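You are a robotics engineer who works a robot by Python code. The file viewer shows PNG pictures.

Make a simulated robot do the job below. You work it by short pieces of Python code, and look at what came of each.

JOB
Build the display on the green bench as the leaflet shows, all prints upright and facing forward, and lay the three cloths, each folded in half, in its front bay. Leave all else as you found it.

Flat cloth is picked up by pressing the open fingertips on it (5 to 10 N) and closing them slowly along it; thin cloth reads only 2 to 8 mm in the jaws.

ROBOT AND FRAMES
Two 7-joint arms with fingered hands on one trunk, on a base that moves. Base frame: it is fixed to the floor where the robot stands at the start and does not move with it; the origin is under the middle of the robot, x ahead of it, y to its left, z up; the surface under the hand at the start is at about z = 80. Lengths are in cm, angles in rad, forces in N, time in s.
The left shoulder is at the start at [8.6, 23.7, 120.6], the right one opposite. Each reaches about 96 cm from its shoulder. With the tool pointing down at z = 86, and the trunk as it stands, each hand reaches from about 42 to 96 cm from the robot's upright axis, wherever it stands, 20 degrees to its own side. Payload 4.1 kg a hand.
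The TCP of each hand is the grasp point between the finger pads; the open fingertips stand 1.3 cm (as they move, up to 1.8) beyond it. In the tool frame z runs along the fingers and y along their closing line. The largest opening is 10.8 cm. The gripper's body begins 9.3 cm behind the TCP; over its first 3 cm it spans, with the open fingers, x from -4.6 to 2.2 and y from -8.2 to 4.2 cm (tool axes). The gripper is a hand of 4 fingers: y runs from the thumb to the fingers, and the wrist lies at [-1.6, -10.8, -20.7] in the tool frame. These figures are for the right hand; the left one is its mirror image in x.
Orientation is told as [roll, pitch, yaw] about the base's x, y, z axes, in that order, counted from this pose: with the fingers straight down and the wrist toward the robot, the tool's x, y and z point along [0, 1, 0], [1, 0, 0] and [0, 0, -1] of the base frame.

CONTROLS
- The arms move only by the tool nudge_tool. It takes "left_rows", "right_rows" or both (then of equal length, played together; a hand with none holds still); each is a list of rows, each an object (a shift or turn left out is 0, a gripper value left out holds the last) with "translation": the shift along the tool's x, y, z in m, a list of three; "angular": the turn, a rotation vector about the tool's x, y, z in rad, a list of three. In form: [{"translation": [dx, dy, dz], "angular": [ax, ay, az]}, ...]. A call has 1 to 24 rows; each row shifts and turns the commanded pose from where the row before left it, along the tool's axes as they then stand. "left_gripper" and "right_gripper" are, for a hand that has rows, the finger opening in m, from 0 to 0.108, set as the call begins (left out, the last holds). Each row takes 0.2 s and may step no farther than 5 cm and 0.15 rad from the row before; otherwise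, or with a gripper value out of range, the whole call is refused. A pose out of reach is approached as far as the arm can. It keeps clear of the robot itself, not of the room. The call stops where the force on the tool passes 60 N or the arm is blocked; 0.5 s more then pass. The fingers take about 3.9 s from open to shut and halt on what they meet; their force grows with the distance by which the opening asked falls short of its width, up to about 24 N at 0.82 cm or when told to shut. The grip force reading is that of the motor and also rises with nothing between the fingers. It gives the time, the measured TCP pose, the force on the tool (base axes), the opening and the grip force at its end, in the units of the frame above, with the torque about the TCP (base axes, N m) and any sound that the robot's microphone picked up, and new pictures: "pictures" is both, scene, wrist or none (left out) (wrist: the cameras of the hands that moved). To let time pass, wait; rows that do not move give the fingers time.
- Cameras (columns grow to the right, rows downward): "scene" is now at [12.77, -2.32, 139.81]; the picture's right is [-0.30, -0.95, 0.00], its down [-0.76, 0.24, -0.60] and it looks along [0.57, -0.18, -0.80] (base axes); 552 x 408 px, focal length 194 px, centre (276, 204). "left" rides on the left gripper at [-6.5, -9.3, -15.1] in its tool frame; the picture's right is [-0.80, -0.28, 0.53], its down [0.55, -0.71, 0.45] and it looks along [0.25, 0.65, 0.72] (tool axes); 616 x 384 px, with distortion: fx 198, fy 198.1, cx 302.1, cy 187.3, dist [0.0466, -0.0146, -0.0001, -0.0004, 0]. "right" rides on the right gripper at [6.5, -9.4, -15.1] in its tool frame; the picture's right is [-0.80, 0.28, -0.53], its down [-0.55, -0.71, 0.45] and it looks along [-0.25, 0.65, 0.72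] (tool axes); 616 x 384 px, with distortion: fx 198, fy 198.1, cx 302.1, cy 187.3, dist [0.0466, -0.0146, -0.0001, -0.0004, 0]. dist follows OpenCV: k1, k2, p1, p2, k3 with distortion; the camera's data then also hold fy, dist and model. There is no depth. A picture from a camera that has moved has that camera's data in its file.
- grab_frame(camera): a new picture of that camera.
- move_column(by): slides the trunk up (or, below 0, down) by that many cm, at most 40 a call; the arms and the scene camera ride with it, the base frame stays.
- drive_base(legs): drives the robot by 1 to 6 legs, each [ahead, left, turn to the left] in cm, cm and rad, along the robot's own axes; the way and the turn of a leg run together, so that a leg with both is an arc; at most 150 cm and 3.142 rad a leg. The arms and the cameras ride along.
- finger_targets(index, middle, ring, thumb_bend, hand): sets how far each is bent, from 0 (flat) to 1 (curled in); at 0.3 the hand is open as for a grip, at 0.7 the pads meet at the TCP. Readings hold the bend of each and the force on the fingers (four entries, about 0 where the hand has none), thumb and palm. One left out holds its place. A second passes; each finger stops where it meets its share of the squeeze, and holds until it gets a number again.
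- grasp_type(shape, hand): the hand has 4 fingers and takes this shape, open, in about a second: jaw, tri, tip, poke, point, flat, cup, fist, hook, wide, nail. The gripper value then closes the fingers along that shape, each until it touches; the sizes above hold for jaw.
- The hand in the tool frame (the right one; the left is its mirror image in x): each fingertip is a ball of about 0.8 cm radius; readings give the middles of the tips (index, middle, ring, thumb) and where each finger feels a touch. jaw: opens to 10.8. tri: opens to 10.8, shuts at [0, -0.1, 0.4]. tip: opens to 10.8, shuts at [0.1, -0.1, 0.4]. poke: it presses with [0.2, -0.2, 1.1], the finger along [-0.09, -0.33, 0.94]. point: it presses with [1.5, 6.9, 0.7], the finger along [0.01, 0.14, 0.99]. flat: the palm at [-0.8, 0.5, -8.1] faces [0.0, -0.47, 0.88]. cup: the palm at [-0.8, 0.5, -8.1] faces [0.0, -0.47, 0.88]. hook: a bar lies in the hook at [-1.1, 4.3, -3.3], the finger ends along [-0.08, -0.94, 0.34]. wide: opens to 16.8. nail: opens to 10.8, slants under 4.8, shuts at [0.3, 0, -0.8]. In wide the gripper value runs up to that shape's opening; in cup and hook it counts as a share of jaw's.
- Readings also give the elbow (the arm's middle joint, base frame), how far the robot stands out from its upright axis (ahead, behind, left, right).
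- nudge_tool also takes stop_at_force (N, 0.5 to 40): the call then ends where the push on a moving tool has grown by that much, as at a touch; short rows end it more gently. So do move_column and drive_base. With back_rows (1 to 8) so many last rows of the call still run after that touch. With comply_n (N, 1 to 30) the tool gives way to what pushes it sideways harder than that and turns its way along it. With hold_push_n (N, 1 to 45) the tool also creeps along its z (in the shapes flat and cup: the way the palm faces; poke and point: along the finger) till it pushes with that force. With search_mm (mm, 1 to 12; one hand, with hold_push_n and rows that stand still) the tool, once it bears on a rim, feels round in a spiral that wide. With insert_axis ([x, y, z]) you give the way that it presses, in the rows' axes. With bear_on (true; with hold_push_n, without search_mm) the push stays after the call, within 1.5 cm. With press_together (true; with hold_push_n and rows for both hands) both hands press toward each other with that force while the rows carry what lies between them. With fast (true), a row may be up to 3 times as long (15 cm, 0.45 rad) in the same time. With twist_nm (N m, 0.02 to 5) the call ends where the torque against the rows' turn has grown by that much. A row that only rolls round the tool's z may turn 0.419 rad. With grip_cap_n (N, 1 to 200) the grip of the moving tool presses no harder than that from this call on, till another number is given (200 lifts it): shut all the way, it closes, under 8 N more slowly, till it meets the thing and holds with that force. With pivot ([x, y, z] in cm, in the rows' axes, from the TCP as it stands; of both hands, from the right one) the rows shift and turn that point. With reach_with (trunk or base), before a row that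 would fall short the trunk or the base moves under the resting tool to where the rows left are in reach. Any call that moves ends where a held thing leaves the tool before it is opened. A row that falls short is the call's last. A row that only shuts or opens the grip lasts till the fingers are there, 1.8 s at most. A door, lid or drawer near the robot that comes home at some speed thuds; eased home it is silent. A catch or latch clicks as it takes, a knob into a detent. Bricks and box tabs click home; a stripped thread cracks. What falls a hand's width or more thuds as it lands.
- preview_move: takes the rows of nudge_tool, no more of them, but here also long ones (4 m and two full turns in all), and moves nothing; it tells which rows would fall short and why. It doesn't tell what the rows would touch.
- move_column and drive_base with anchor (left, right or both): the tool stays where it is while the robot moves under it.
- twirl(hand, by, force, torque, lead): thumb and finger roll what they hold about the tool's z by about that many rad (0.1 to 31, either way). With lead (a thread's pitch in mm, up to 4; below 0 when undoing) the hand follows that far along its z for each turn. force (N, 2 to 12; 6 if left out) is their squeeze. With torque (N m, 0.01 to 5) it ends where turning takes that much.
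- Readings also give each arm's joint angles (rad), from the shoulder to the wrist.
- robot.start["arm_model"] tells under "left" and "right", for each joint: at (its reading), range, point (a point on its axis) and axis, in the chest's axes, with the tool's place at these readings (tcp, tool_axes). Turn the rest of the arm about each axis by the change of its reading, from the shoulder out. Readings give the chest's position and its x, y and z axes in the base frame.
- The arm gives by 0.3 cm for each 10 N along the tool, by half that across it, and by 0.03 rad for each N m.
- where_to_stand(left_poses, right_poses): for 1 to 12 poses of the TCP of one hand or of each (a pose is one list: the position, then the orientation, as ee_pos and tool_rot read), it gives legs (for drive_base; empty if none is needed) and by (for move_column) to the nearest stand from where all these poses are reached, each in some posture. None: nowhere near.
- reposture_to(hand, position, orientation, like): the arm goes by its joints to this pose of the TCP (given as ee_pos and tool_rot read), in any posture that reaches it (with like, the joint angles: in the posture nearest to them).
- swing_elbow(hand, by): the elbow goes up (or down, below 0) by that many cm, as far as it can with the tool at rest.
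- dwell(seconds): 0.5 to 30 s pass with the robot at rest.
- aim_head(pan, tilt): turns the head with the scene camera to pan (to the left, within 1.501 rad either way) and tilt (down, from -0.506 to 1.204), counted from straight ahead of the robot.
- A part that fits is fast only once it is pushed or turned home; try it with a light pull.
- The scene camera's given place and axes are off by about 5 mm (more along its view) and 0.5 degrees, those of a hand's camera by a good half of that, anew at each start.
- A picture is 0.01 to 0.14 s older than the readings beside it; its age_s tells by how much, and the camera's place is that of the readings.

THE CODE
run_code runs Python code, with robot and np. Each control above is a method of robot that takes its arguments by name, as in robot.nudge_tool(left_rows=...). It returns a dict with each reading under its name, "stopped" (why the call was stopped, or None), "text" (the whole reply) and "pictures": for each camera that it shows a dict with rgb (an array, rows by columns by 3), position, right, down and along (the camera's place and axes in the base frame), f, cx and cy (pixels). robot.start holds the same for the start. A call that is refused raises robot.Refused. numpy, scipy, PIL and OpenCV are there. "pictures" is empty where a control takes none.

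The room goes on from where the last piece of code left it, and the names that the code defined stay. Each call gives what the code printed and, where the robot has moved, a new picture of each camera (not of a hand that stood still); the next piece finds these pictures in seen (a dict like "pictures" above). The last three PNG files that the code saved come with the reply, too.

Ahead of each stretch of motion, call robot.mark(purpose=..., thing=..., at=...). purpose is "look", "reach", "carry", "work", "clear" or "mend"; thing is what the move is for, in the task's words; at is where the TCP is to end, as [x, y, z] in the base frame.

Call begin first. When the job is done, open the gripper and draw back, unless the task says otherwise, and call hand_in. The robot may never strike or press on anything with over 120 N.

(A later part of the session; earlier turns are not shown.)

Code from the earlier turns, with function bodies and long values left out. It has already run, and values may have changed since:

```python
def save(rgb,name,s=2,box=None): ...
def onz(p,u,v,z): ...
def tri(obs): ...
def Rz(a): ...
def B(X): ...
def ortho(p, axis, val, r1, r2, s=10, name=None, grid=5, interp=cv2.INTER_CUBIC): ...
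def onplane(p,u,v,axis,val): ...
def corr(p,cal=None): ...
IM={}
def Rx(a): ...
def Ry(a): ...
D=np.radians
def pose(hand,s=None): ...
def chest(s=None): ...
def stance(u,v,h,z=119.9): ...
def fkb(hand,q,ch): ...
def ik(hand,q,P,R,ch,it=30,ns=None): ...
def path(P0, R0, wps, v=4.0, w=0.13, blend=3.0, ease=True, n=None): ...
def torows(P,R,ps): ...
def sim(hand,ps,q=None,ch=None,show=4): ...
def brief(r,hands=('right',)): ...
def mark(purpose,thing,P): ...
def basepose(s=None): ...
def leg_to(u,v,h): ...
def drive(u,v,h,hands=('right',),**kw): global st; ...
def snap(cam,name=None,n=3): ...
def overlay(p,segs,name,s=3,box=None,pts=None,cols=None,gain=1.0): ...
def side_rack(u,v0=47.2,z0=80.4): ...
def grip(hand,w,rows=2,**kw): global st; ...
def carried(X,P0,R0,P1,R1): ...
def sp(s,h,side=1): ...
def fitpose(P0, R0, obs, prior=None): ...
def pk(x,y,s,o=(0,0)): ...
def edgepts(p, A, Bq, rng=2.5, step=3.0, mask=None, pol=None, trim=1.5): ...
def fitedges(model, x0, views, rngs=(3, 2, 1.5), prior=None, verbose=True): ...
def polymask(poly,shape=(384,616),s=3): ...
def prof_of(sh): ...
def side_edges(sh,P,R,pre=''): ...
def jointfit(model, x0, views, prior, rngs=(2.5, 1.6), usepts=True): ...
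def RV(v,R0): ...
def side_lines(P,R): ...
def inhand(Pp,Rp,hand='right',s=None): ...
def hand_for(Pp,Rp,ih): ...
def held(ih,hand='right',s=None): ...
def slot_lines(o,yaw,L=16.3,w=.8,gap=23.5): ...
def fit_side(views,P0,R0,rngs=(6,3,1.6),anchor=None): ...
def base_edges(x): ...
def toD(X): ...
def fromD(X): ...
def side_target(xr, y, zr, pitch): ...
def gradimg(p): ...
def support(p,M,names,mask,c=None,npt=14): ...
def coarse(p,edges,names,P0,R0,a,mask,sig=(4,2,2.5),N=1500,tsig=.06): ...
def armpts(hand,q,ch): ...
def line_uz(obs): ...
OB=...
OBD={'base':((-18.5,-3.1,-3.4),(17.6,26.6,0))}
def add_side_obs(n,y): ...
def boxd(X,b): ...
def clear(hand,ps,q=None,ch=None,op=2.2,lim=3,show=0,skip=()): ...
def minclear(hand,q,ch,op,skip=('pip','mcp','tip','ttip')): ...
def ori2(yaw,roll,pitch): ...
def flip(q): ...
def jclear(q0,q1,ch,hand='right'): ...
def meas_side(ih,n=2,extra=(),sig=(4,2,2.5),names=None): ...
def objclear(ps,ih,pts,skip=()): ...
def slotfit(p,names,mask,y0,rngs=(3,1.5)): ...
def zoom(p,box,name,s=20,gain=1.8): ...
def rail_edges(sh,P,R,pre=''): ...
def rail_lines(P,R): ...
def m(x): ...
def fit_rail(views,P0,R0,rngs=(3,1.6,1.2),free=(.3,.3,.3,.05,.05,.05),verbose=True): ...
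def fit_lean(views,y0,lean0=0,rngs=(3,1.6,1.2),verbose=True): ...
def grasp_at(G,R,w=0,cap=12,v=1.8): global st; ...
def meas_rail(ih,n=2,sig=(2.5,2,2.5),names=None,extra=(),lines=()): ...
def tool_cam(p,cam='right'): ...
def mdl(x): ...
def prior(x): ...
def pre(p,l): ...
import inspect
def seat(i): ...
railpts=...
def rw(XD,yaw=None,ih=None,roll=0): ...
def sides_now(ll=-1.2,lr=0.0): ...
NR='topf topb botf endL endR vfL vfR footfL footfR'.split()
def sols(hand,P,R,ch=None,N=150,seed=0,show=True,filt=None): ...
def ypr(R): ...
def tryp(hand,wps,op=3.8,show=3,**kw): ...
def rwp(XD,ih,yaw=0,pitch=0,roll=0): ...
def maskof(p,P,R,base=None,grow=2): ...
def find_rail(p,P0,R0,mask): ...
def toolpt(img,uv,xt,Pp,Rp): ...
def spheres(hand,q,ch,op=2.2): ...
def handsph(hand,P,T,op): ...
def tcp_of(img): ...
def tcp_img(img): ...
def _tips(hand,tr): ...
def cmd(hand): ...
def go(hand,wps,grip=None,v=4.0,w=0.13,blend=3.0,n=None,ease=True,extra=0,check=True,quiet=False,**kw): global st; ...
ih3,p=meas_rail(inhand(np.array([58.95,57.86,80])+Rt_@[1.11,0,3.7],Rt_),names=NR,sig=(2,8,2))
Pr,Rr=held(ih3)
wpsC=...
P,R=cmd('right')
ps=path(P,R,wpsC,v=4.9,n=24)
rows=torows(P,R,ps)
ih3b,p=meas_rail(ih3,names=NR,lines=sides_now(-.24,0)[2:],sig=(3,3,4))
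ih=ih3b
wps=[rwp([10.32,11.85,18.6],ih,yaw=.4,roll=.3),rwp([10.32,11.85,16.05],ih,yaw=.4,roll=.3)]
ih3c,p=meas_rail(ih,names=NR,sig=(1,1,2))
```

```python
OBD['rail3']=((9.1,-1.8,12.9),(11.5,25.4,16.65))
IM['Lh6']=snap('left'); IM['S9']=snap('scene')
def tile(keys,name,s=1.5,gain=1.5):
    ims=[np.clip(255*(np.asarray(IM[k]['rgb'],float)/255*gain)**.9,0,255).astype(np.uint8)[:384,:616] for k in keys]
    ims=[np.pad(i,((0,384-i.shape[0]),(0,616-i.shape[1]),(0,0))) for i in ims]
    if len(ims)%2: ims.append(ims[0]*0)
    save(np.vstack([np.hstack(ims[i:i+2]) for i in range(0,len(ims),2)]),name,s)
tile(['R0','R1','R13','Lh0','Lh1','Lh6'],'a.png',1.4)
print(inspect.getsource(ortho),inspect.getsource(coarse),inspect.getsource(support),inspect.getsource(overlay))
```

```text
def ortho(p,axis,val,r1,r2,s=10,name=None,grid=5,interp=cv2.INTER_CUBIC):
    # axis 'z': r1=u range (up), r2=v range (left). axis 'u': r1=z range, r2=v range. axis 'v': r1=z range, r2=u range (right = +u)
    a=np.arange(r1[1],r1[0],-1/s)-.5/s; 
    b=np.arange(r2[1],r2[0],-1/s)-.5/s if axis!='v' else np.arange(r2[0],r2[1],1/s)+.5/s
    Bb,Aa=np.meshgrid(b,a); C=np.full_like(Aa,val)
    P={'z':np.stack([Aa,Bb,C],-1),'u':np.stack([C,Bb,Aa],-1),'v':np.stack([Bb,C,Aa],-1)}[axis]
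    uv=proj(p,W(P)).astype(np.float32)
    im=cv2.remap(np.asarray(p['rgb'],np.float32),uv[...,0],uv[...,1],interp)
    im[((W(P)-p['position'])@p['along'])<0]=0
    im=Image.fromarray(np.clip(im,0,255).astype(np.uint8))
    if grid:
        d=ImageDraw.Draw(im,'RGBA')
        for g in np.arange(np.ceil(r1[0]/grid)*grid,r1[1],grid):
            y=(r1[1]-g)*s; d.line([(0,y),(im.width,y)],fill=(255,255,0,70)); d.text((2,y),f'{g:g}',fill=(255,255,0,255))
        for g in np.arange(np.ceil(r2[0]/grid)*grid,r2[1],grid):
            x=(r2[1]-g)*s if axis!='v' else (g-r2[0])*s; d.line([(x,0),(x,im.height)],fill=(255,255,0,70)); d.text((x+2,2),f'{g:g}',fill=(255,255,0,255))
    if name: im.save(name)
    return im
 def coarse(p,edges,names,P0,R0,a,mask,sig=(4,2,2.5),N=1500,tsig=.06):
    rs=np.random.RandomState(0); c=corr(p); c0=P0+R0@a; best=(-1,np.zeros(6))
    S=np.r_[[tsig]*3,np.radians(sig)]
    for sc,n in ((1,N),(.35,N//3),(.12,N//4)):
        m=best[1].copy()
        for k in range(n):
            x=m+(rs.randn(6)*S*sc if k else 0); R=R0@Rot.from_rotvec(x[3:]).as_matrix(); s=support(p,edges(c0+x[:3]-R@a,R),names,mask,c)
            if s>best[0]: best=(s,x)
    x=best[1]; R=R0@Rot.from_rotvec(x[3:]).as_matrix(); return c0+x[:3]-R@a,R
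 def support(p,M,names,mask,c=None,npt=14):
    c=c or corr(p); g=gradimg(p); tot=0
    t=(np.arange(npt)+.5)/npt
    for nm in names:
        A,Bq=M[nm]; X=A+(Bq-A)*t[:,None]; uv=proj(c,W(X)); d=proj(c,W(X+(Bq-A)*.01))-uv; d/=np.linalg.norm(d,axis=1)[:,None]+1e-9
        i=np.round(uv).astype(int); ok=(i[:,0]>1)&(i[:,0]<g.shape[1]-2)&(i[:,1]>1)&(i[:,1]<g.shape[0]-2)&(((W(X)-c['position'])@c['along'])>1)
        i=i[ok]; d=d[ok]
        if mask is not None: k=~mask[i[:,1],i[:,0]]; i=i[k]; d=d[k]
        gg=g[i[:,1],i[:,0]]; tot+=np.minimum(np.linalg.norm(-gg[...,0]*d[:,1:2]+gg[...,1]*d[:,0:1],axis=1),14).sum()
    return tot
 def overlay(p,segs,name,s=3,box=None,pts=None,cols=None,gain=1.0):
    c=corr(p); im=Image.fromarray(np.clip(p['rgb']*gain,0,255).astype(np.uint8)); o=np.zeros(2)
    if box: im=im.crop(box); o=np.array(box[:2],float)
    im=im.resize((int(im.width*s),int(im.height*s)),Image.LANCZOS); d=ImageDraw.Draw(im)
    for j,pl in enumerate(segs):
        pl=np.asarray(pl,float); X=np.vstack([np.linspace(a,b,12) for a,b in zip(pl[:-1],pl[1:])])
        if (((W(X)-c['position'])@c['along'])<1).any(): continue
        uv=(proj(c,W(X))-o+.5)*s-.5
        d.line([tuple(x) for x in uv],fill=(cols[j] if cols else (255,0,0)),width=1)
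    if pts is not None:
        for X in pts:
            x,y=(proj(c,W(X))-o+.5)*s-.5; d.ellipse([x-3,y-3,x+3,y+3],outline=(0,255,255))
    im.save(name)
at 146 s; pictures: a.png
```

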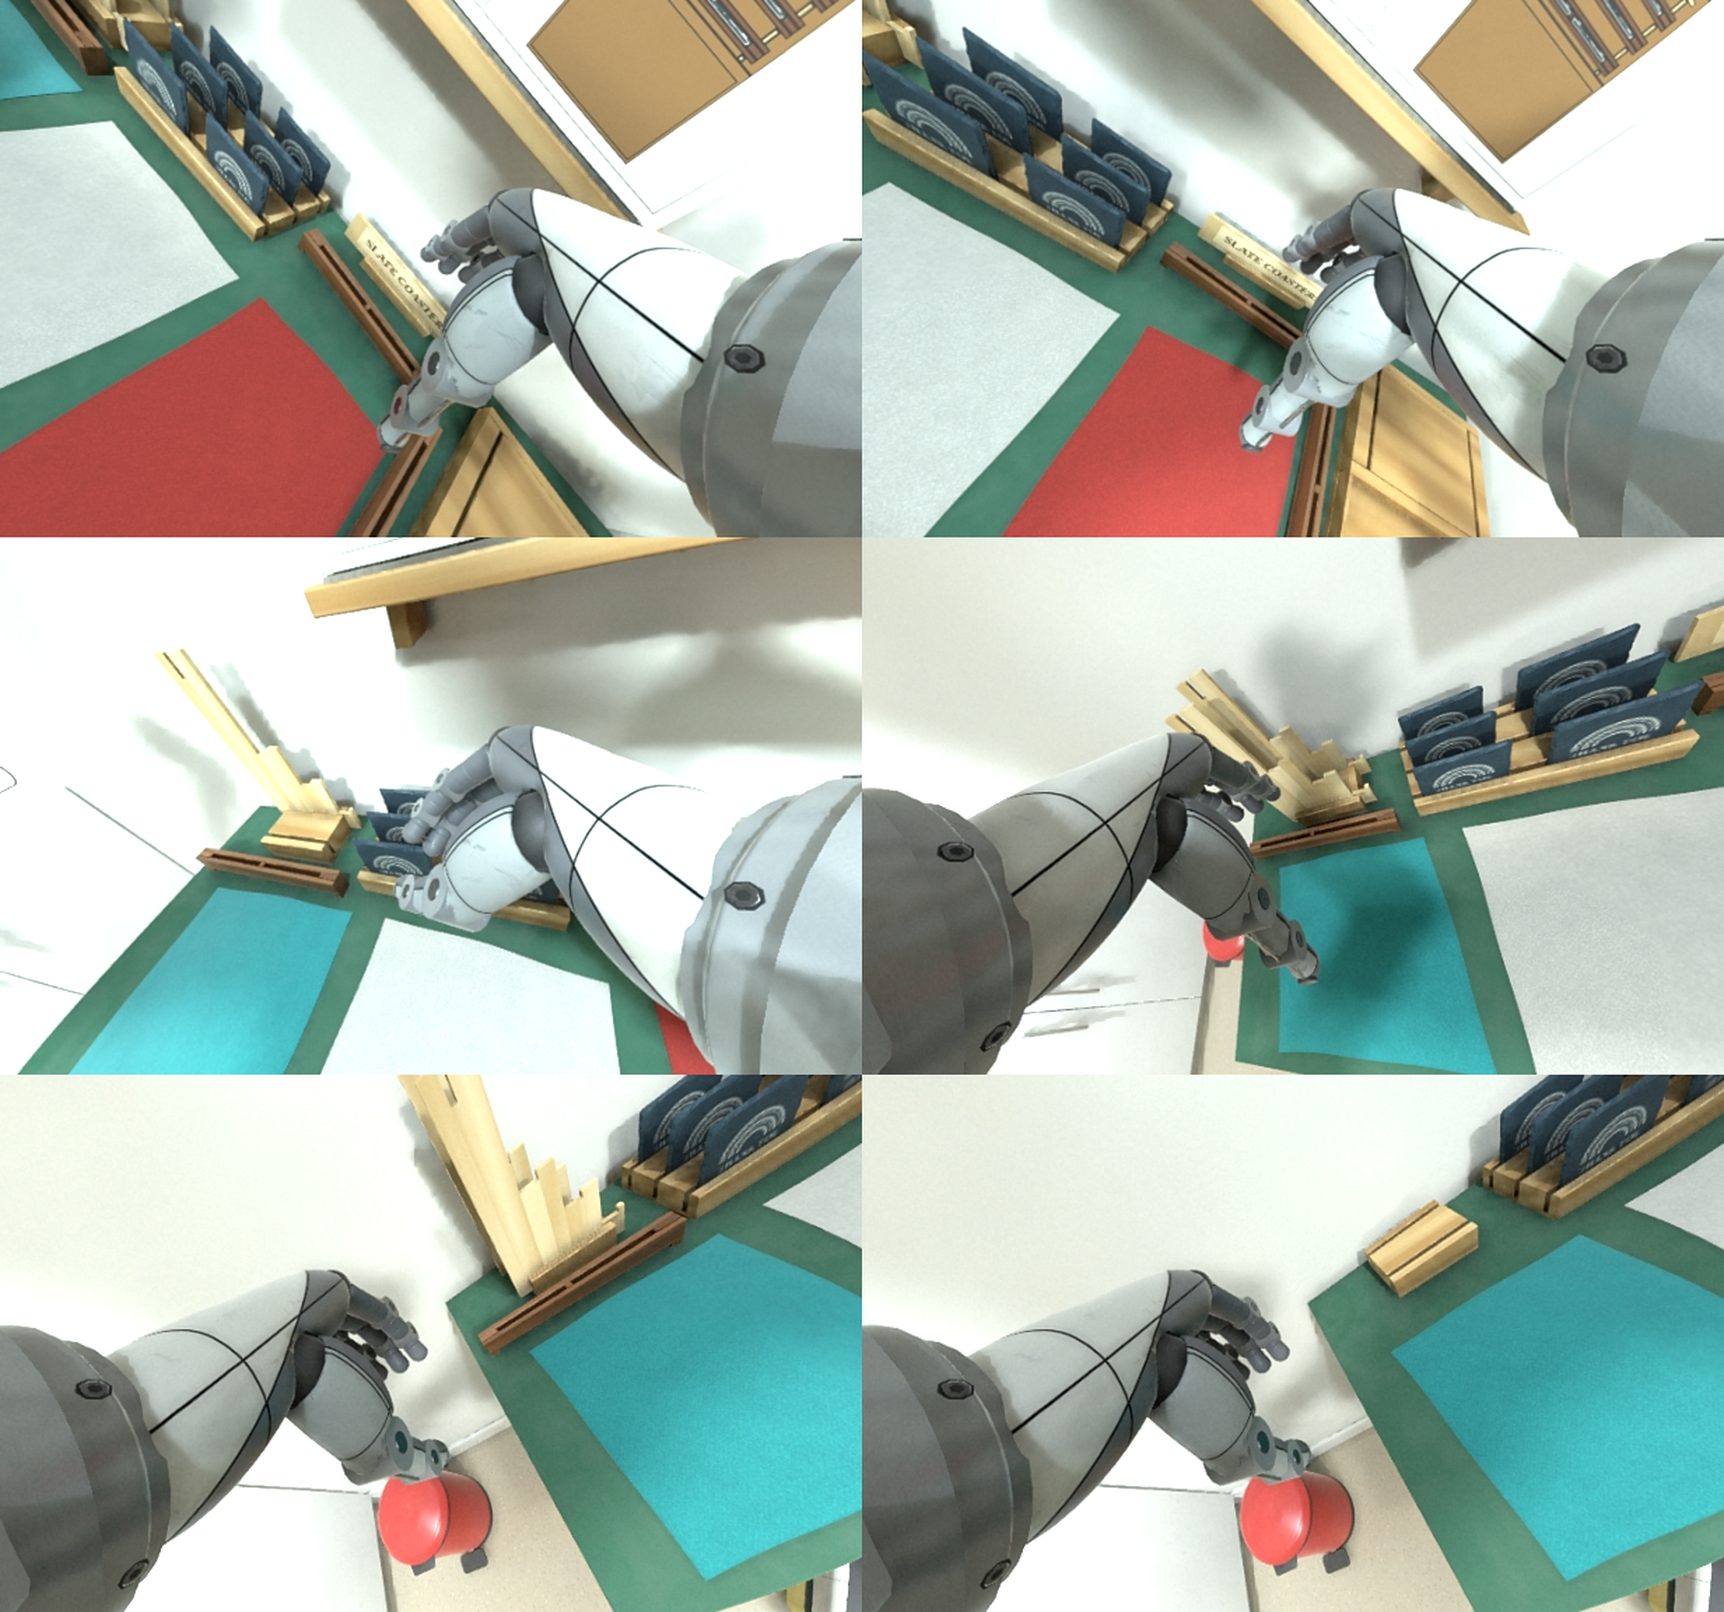

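```python
zoom(IM['R1'],(0,10,240,205),'a.png',6,2.2); zoom(IM['Lh0'],(370,50,616,205),'b.png',6,2.2); zoom(IM['R21'],(0,0,190,220),'c.png',6,2.2)
```

```text
at 146 s; pictures: a.png, b.png, c.png
```

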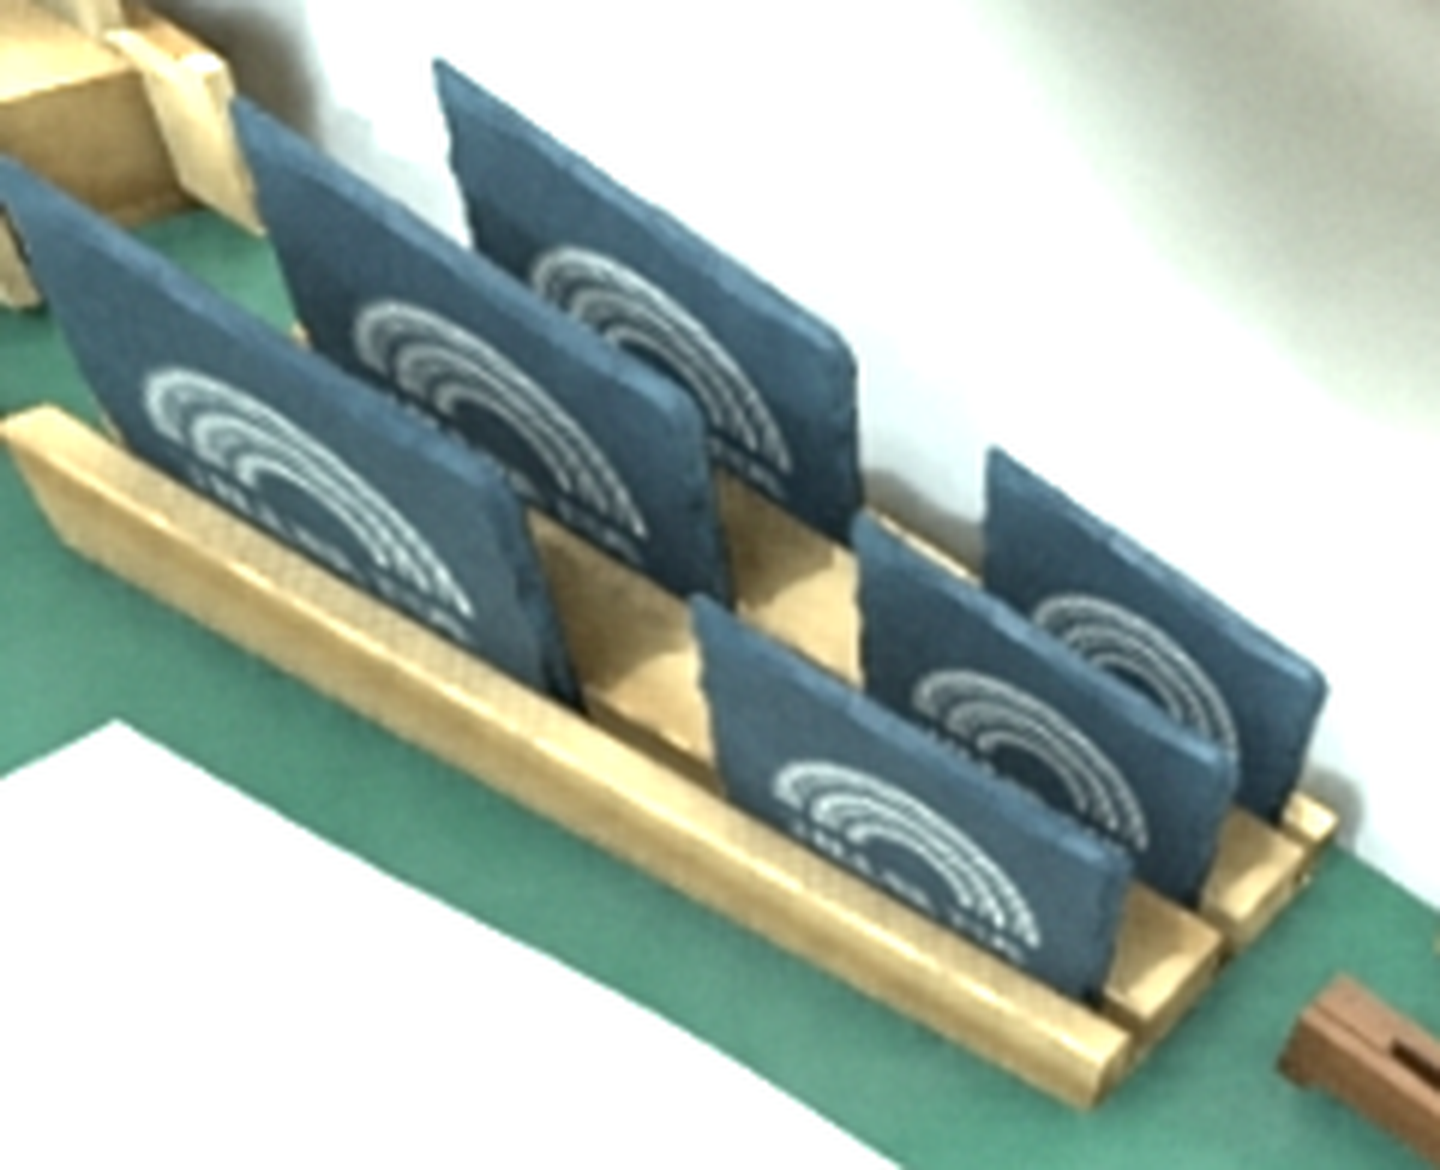

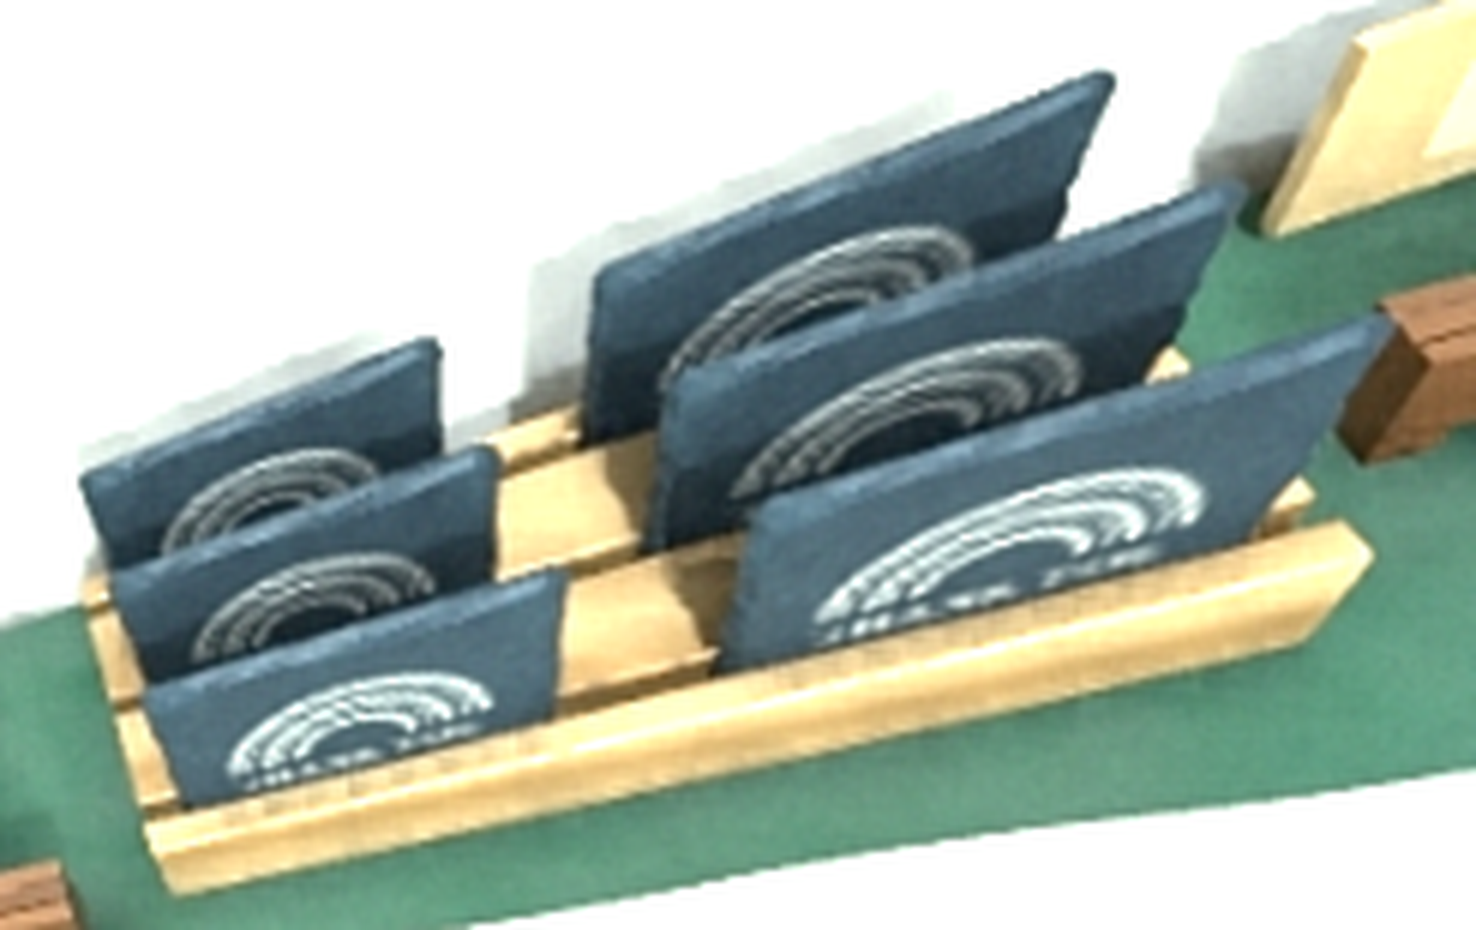

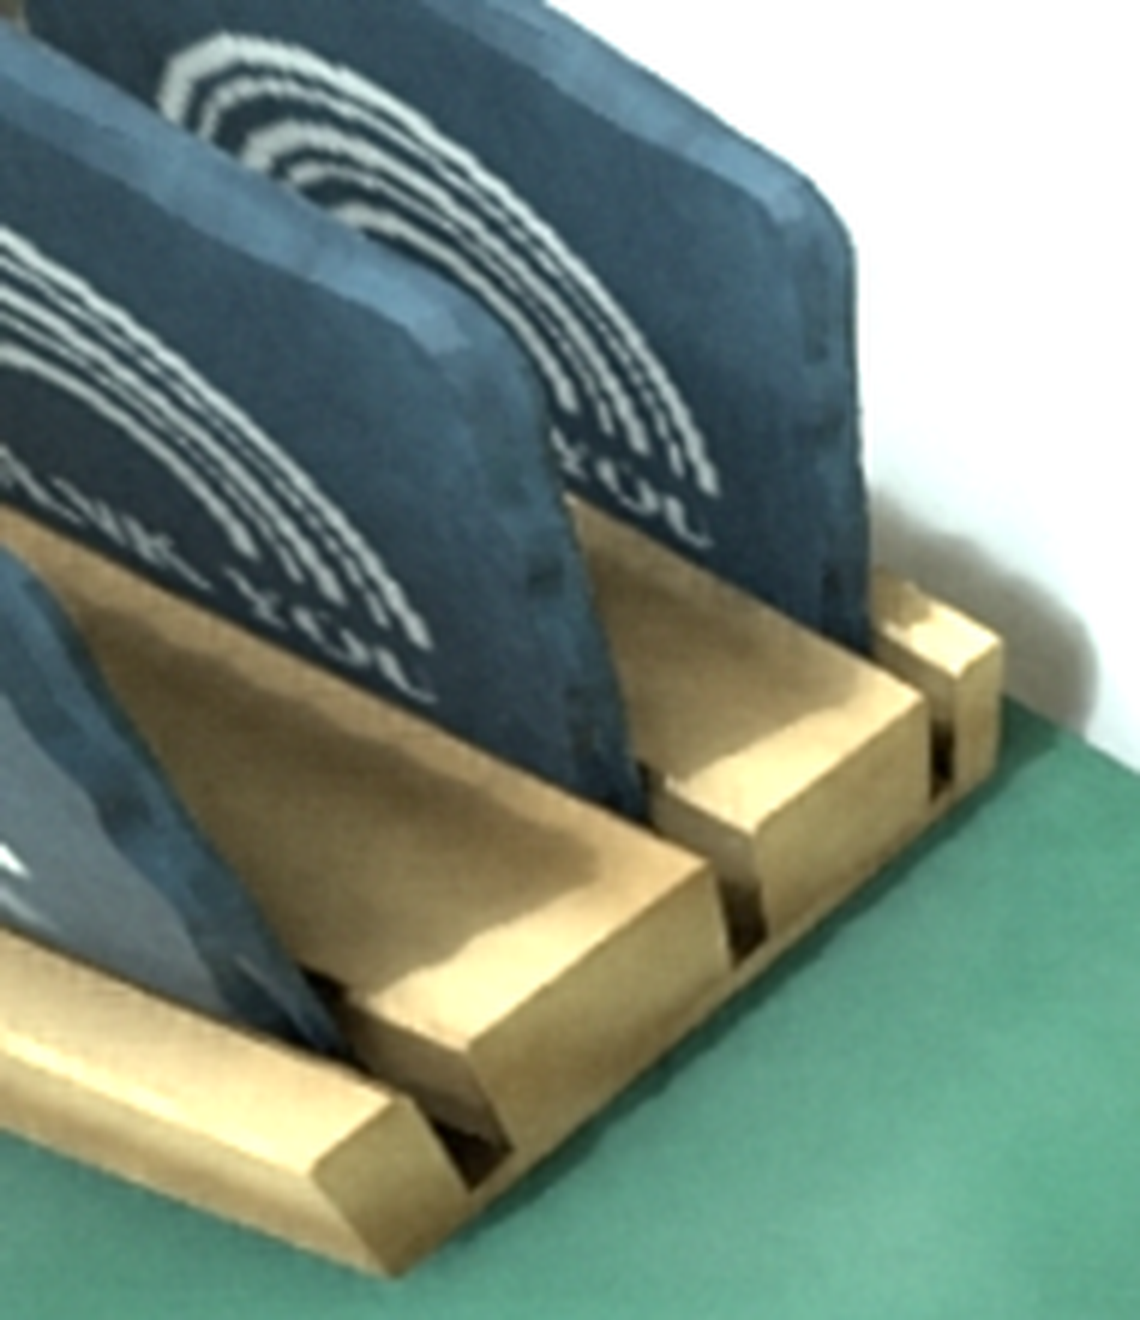

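```python
c1,c0l,c21=corr(IM['R1']),corr(IM['Lh0']),corr(IM['R21'])
f1=lambda x_,y_:(c1,*pk(x_,y_,6,(0,10))); f0=lambda x_,y_:(c0l,*pk(x_,y_,6,(370,50))); f21=lambda x_,y_:(c21,*pk(x_,y_,6,(0,0)))
for nm,o_ in dict(BL_tl=[f1(433,55),f0(78,480)],BL_tr=[f1(855,340),f0(440,332)],BR_tl=[f1(988,442),f0(597,268)],BR_tr=[f1(1330,678),f0(1120,65),f21(855,220)],
   ML_tl=[f1(228,90),f0(108,580)],MR_tl=[f1(857,508),f0(665,378)],MR_tr=[f1(1243,755),f0(1245,178),f21(530,335)],FL_tr=[f1(515,482),f0(567,563)],FR_tl=[f1(690,592),f0(748,505)],FR_tr=[f1(1135,857),f0(1395,312)],
   rackFRbot=[f1(1088,1108),f0(1305,643),f21(395,1280)],rackFRtop=[f1(1100,1068),f0(1375,555),f21(312,1168)],rackFLtop=[f1(2,428),f0(155,858)]).items():
    X,e=tri(o_); print(nm,B(X),np.abs(e).max())
for z in (82.7,):
    print([B(onz(c21,*pk(*a,6),z)).round(2) for a in ((312,1168),(400,1098),(468,1047),(712,862),(755,828),(925,697),(958,672),(1003,640))])
for a in ((395,1280),(470,1192),(513,1153),(733,968),(765,940),(932,800),(955,785)): print(B(onplane(c21,*pk(*a,6),'v',15.6)) if False else onplane(c21,*pk(*a,6),'v',15.6))
```

```text
BL_tl [71.14 40.33 90.46] 0.0
BL_tr [71.16 30.29 90.72] 0.3
BR_tl [71.07 26.7  90.72] 0.3
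BR_tr [71.19 16.69 90.61] 1.6
ML_tl [66.57 40.27 90.61] 0.2
MR_tl [66.75 26.76 90.56] 0.1
MR_tr [66.79 16.72 90.63] 1.3
FL_tr [62.18 30.27 90.51] 0.1
FR_tl [62.25 26.8  90.46] 0.2
FR_tr [62.22 16.71 90.65] 1.1
rackFRbot [60.67 15.54 80.17] 1.4
rackFRtop [60.63 15.44 83.56] 1.6
rackFLtop [60.62 41.54 83.33] 0.5
[array([60.93, 15.85, 82.7 ]), array([62.03, 15.87, 82.7 ]), array([62.92, 15.86, 82.7 ]), array([66.8 , 15.88, 82.7 ]), array([67.64, 15.9 , 82.7 ]), array([71.44, 15.94, 82.7 ]), array([72.29, 15.94, 82.7 ]), array([73.48, 15.91, 82.7 ])]
[60.75 15.6  79.78]
[61.97 15.6  80.32]
[62.64 15.6  80.39]
[66.5  15.6  80.44]
[67.16 15.6  80.48]
[71.12 15.6  80.53]
[71.76 15.6  80.41]
at 146 s; pictures: none, as the robot has not moved
```

```python
CS=[10.0,10.0,.56,.22]
def co_edges(P,R,pre='',cs=None):
    w_,h_,t_,c_=cs or CS; f=lambda x,y,z:P+R@np.array([x,y,z]); a=w_/2; m=.7; M={}
    M['top']=(f(t_/2,-a+m,0),f(t_/2,a-m,0)); M['botb']=(f(t_/2,-a+m,-h_),f(t_/2,a-m,-h_)); M['bot']=(f(-t_/2,-a+m,-h_+c_),f(-t_/2,a-m,-h_+c_)); M['topf']=(f(-t_/2,-a+m,-c_),f(-t_/2,a-m,-c_))
    for s,n in ((1,'L'),(-1,'R')):
        M[n+'b']=(f(t_/2,s*a,-m),f(t_/2,s*a,-h_+m)); M[n+'f']=(f(-t_/2,s*(a-c_),-m),f(-t_/2,s*(a-c_),-h_+m))
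        M[n+'bu']=(f(t_/2,s*a,-m),f(t_/2,s*a,-6.3)); M[n+'fu']=(f(-t_/2,s*(a-c_),-m),f(-t_/2,s*(a-c_),-6.3))
    return {pre+k:v for k,v in M.items()}
def co_lines(P,R):
    w_,h_,t_,c_=CS; sq=lambda x,c:P+np.array([[x,s*(w_/2-c),z] for s,z in ((-1,-c),(1,-c),(1,-h_+c),(-1,-h_+c),(-1,-c))])@R.T
    return [sq(t_/2,0),sq(-t_/2,c_)]
copts=np.array([[a*.28,b,z] for a in (-1,1) for b in np.linspace(-5,5,11) for z in np.linspace(-10,0,11)])
CO={r_+s_:np.array([u_,v_,90.55]) for r_,u_ in (('F',61.97),('M',66.46),('B',70.92)) for s_,v_ in (('R',21.72),('L',35.3))}
OB.pop('coasters'); OB['crack']=((60.5,15.4,80),(73,41.7,83.45))
for k,X in CO.items(): OB['c'+k]=((X[0]-.28,X[1]-5,80),(X[0]+.28,X[1]+5,90.55))
for k,nm,bx in (('R1','a.png',(0,10,240,205)),('Lh0','b.png',(370,50,616,205))): overlay(IM[k],sum([co_lines(X,np.eye(3)) for X in CO.values()],[]),nm,6,bx,gain=1.8)
def co_grasp(X,pitch=10,d=1.2,roll=0):
    Rg=ori2(0,roll,pitch); return X+[0,0,-d-.35]-Rg@[-.15,-.1,.35],Rg
G,Rg=co_grasp(CO['FR']); print(G)
P,R=cmd('right')
wps=[(P+[-.8,0,4.2],R),(np.array([54.5,-27,103]),ori2(-4,5,4)),(np.array([58,2,99]),ori2(0,0,8)),(G+[-.3,-.5,3.8],Rg)]
ps,q=tryp('right',wps,v=4.6,op=2.5,show=3)
clear('right',path(*wps[-1],[(G+[0,0,2.6],Rg),(G,Rg)],v=1),q=q,op=1.8)
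```

```text
[62.01 21.87 89.36]
2 [ 59.  -35.  102.9] [ 1.21  1.88 -1.49  1.87  1.61 -0.55  0.5 ] elb [ 14. -36. 132.] err 0.0
5 [ 55.  -22.6 102.4] [ 1.17  1.95 -1.51  2.29  0.93 -0.58  1.15] elb [ 12. -35. 132.] err 0.0
8 [ 56.7  -9.2 100.5] [ 1.18  1.68 -1.49  2.45  0.61 -0.92  1.52] elb [ 21. -35. 128.] err 0.0
11 [58.4  4.1 98.4] [ 1.31  1.28 -1.59  2.46  0.49 -1.28  1.75] elb [ 34. -29. 124.] err 0.0
14 [60.9 17.  94.5] [ 1.34  0.87 -1.61  2.28  0.46 -1.48  1.89] elb [ 44. -18. 119.] err 0.0
16 [61.7 21.4 93.2] [ 1.34  0.74 -1.62  2.19  0.47 -1.51  1.91] elb [ 46. -14. 118.] err 0.0
rows 17 ikerr 0.0 [(('tip', 'rail3'), (-0.6, 0)), (('ttip', 'rail3'), (0.5, 0)), (('dip', 'rail3'), (0.8, 0)), (('tIP', 'rail3'), (1.7, 0)), (('mid', 'rail3'), (1.8, 0)), (('ttip', 'cFR'), (2.0, 16)), (('tip', 'cFR'), (2.2, 16)), (('tip', 'cMR'), (2.8, 16)), (('pip', 'rail3'), (2.9, 0))]
every row is in reach
rows 6 ikerr 0.0 [(('dip', 'cMR'), (0.5, 5)), (('mid', 'cMR'), (0.5, 5)), (('ttip', 'cFR'), (0.6, 5)), (('tip', 'cFR'), (0.6, 5)), (('pip', 'cMR'), (1.3, 5)), (('tIP', 'cFR'), (1.6, 4)), (('tip', 'cMR'), (1.7, 5)), (('dip', 'cFR'), (1.7, 5)), (('mid', 'cFR'), (2.4, 5))]
at 146 s; pictures: scene, a.png, b.png
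```

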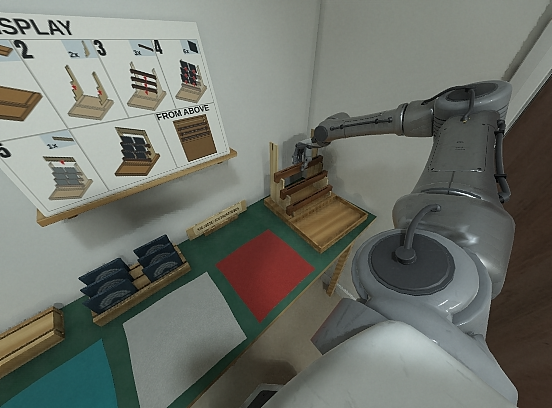

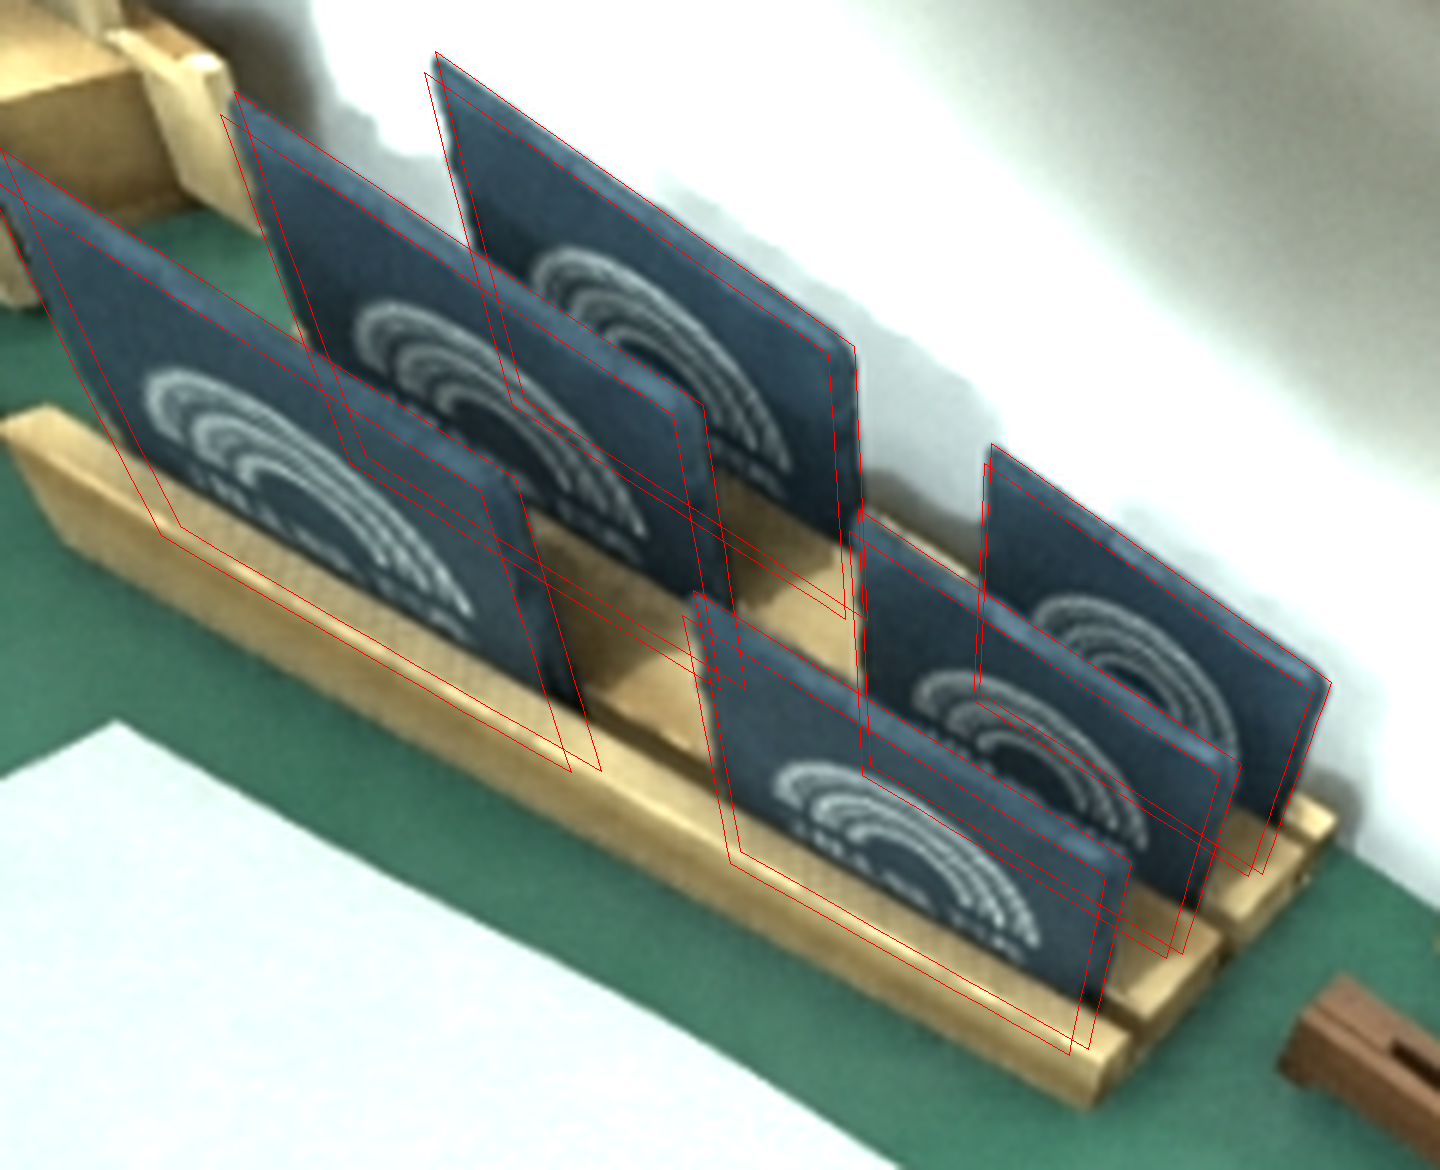

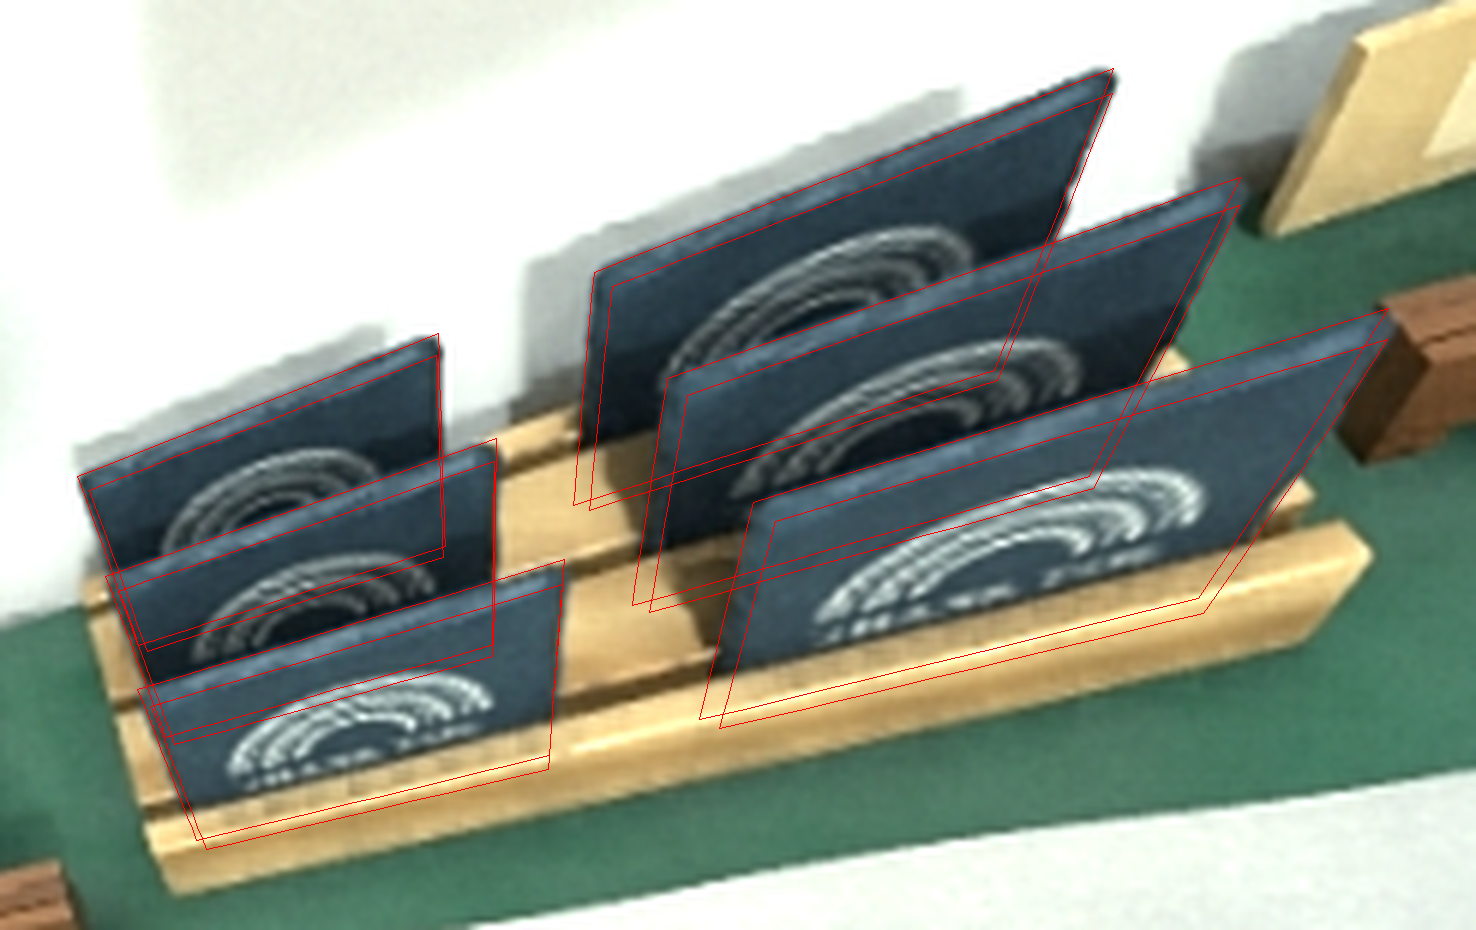

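```python
CS[3]=.38
mark('clear','third rail',P)
grip('right',3.4,rows=1)
mark('reach','coaster',G)
go('right',wps,v=4.6)
p=snap('right','R32')
overlay(p,sum([co_lines(X,np.eye(3)) for X in CO.values()],[]),'a.png',4,(90,50,490,384),gain=1.8)
s=snap('scene','S10'); zoom(s,(250,120,380,260),'b.png',8,1.5)
```

```text
t 147.9 stopped: None | base [10.88, 22.6, -0.35]
right P [ 62.22 -39.31  98.62] z_t [ 0.05  0.17 -0.98] y_t [ 0.99 -0.14  0.03] F [-0.6  1.4  1. ] M [ 0.02 -0.03 -0.18] w 3.48 gf 0.0
   q [1.164, 1.761, -1.496, 1.632, 1.819, -0.511, 0.274] elb [ 18. -36. 130.] ff [0.0, 0.0, 0.1, 0.0, 0.1, 0.0]
  > left_mean force: [1.33, 0.14, 0.46]
  > right_mean force: [0.01, 1.52, 1.28]
  > right joints allow a turn about the tool's z of: [0.0, 0.0]
   tips [[0.88, 2.42, 0.42], [-0.97, 2.5, 0.32], [-2.76, 2.69, 0.02], [-0.19, -2.53, 0.29]]
t 152.3 stopped: None | base [10.88, 22.6, -0.35]
right P [61.76 21.44 93.22] z_t [ 0.17 -0.   -0.98] y_t [ 0.98 -0.    0.17] F [-2.2  1.2  0.6] M [-0.06 -0.27 -0.06] w 3.48 gf 0.0
   q [1.285, 0.733, -1.546, 2.201, 0.443, -1.557, 1.862] elb [ 46. -14. 116.] ff [0.0, 0.1, 0.0, 0.0, 0.0, 0.0]
  > right joints allow a turn about the tool's z of: [1.222, -1.571]
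at 152 s; pictures: scene, right, a.png, b.png
```

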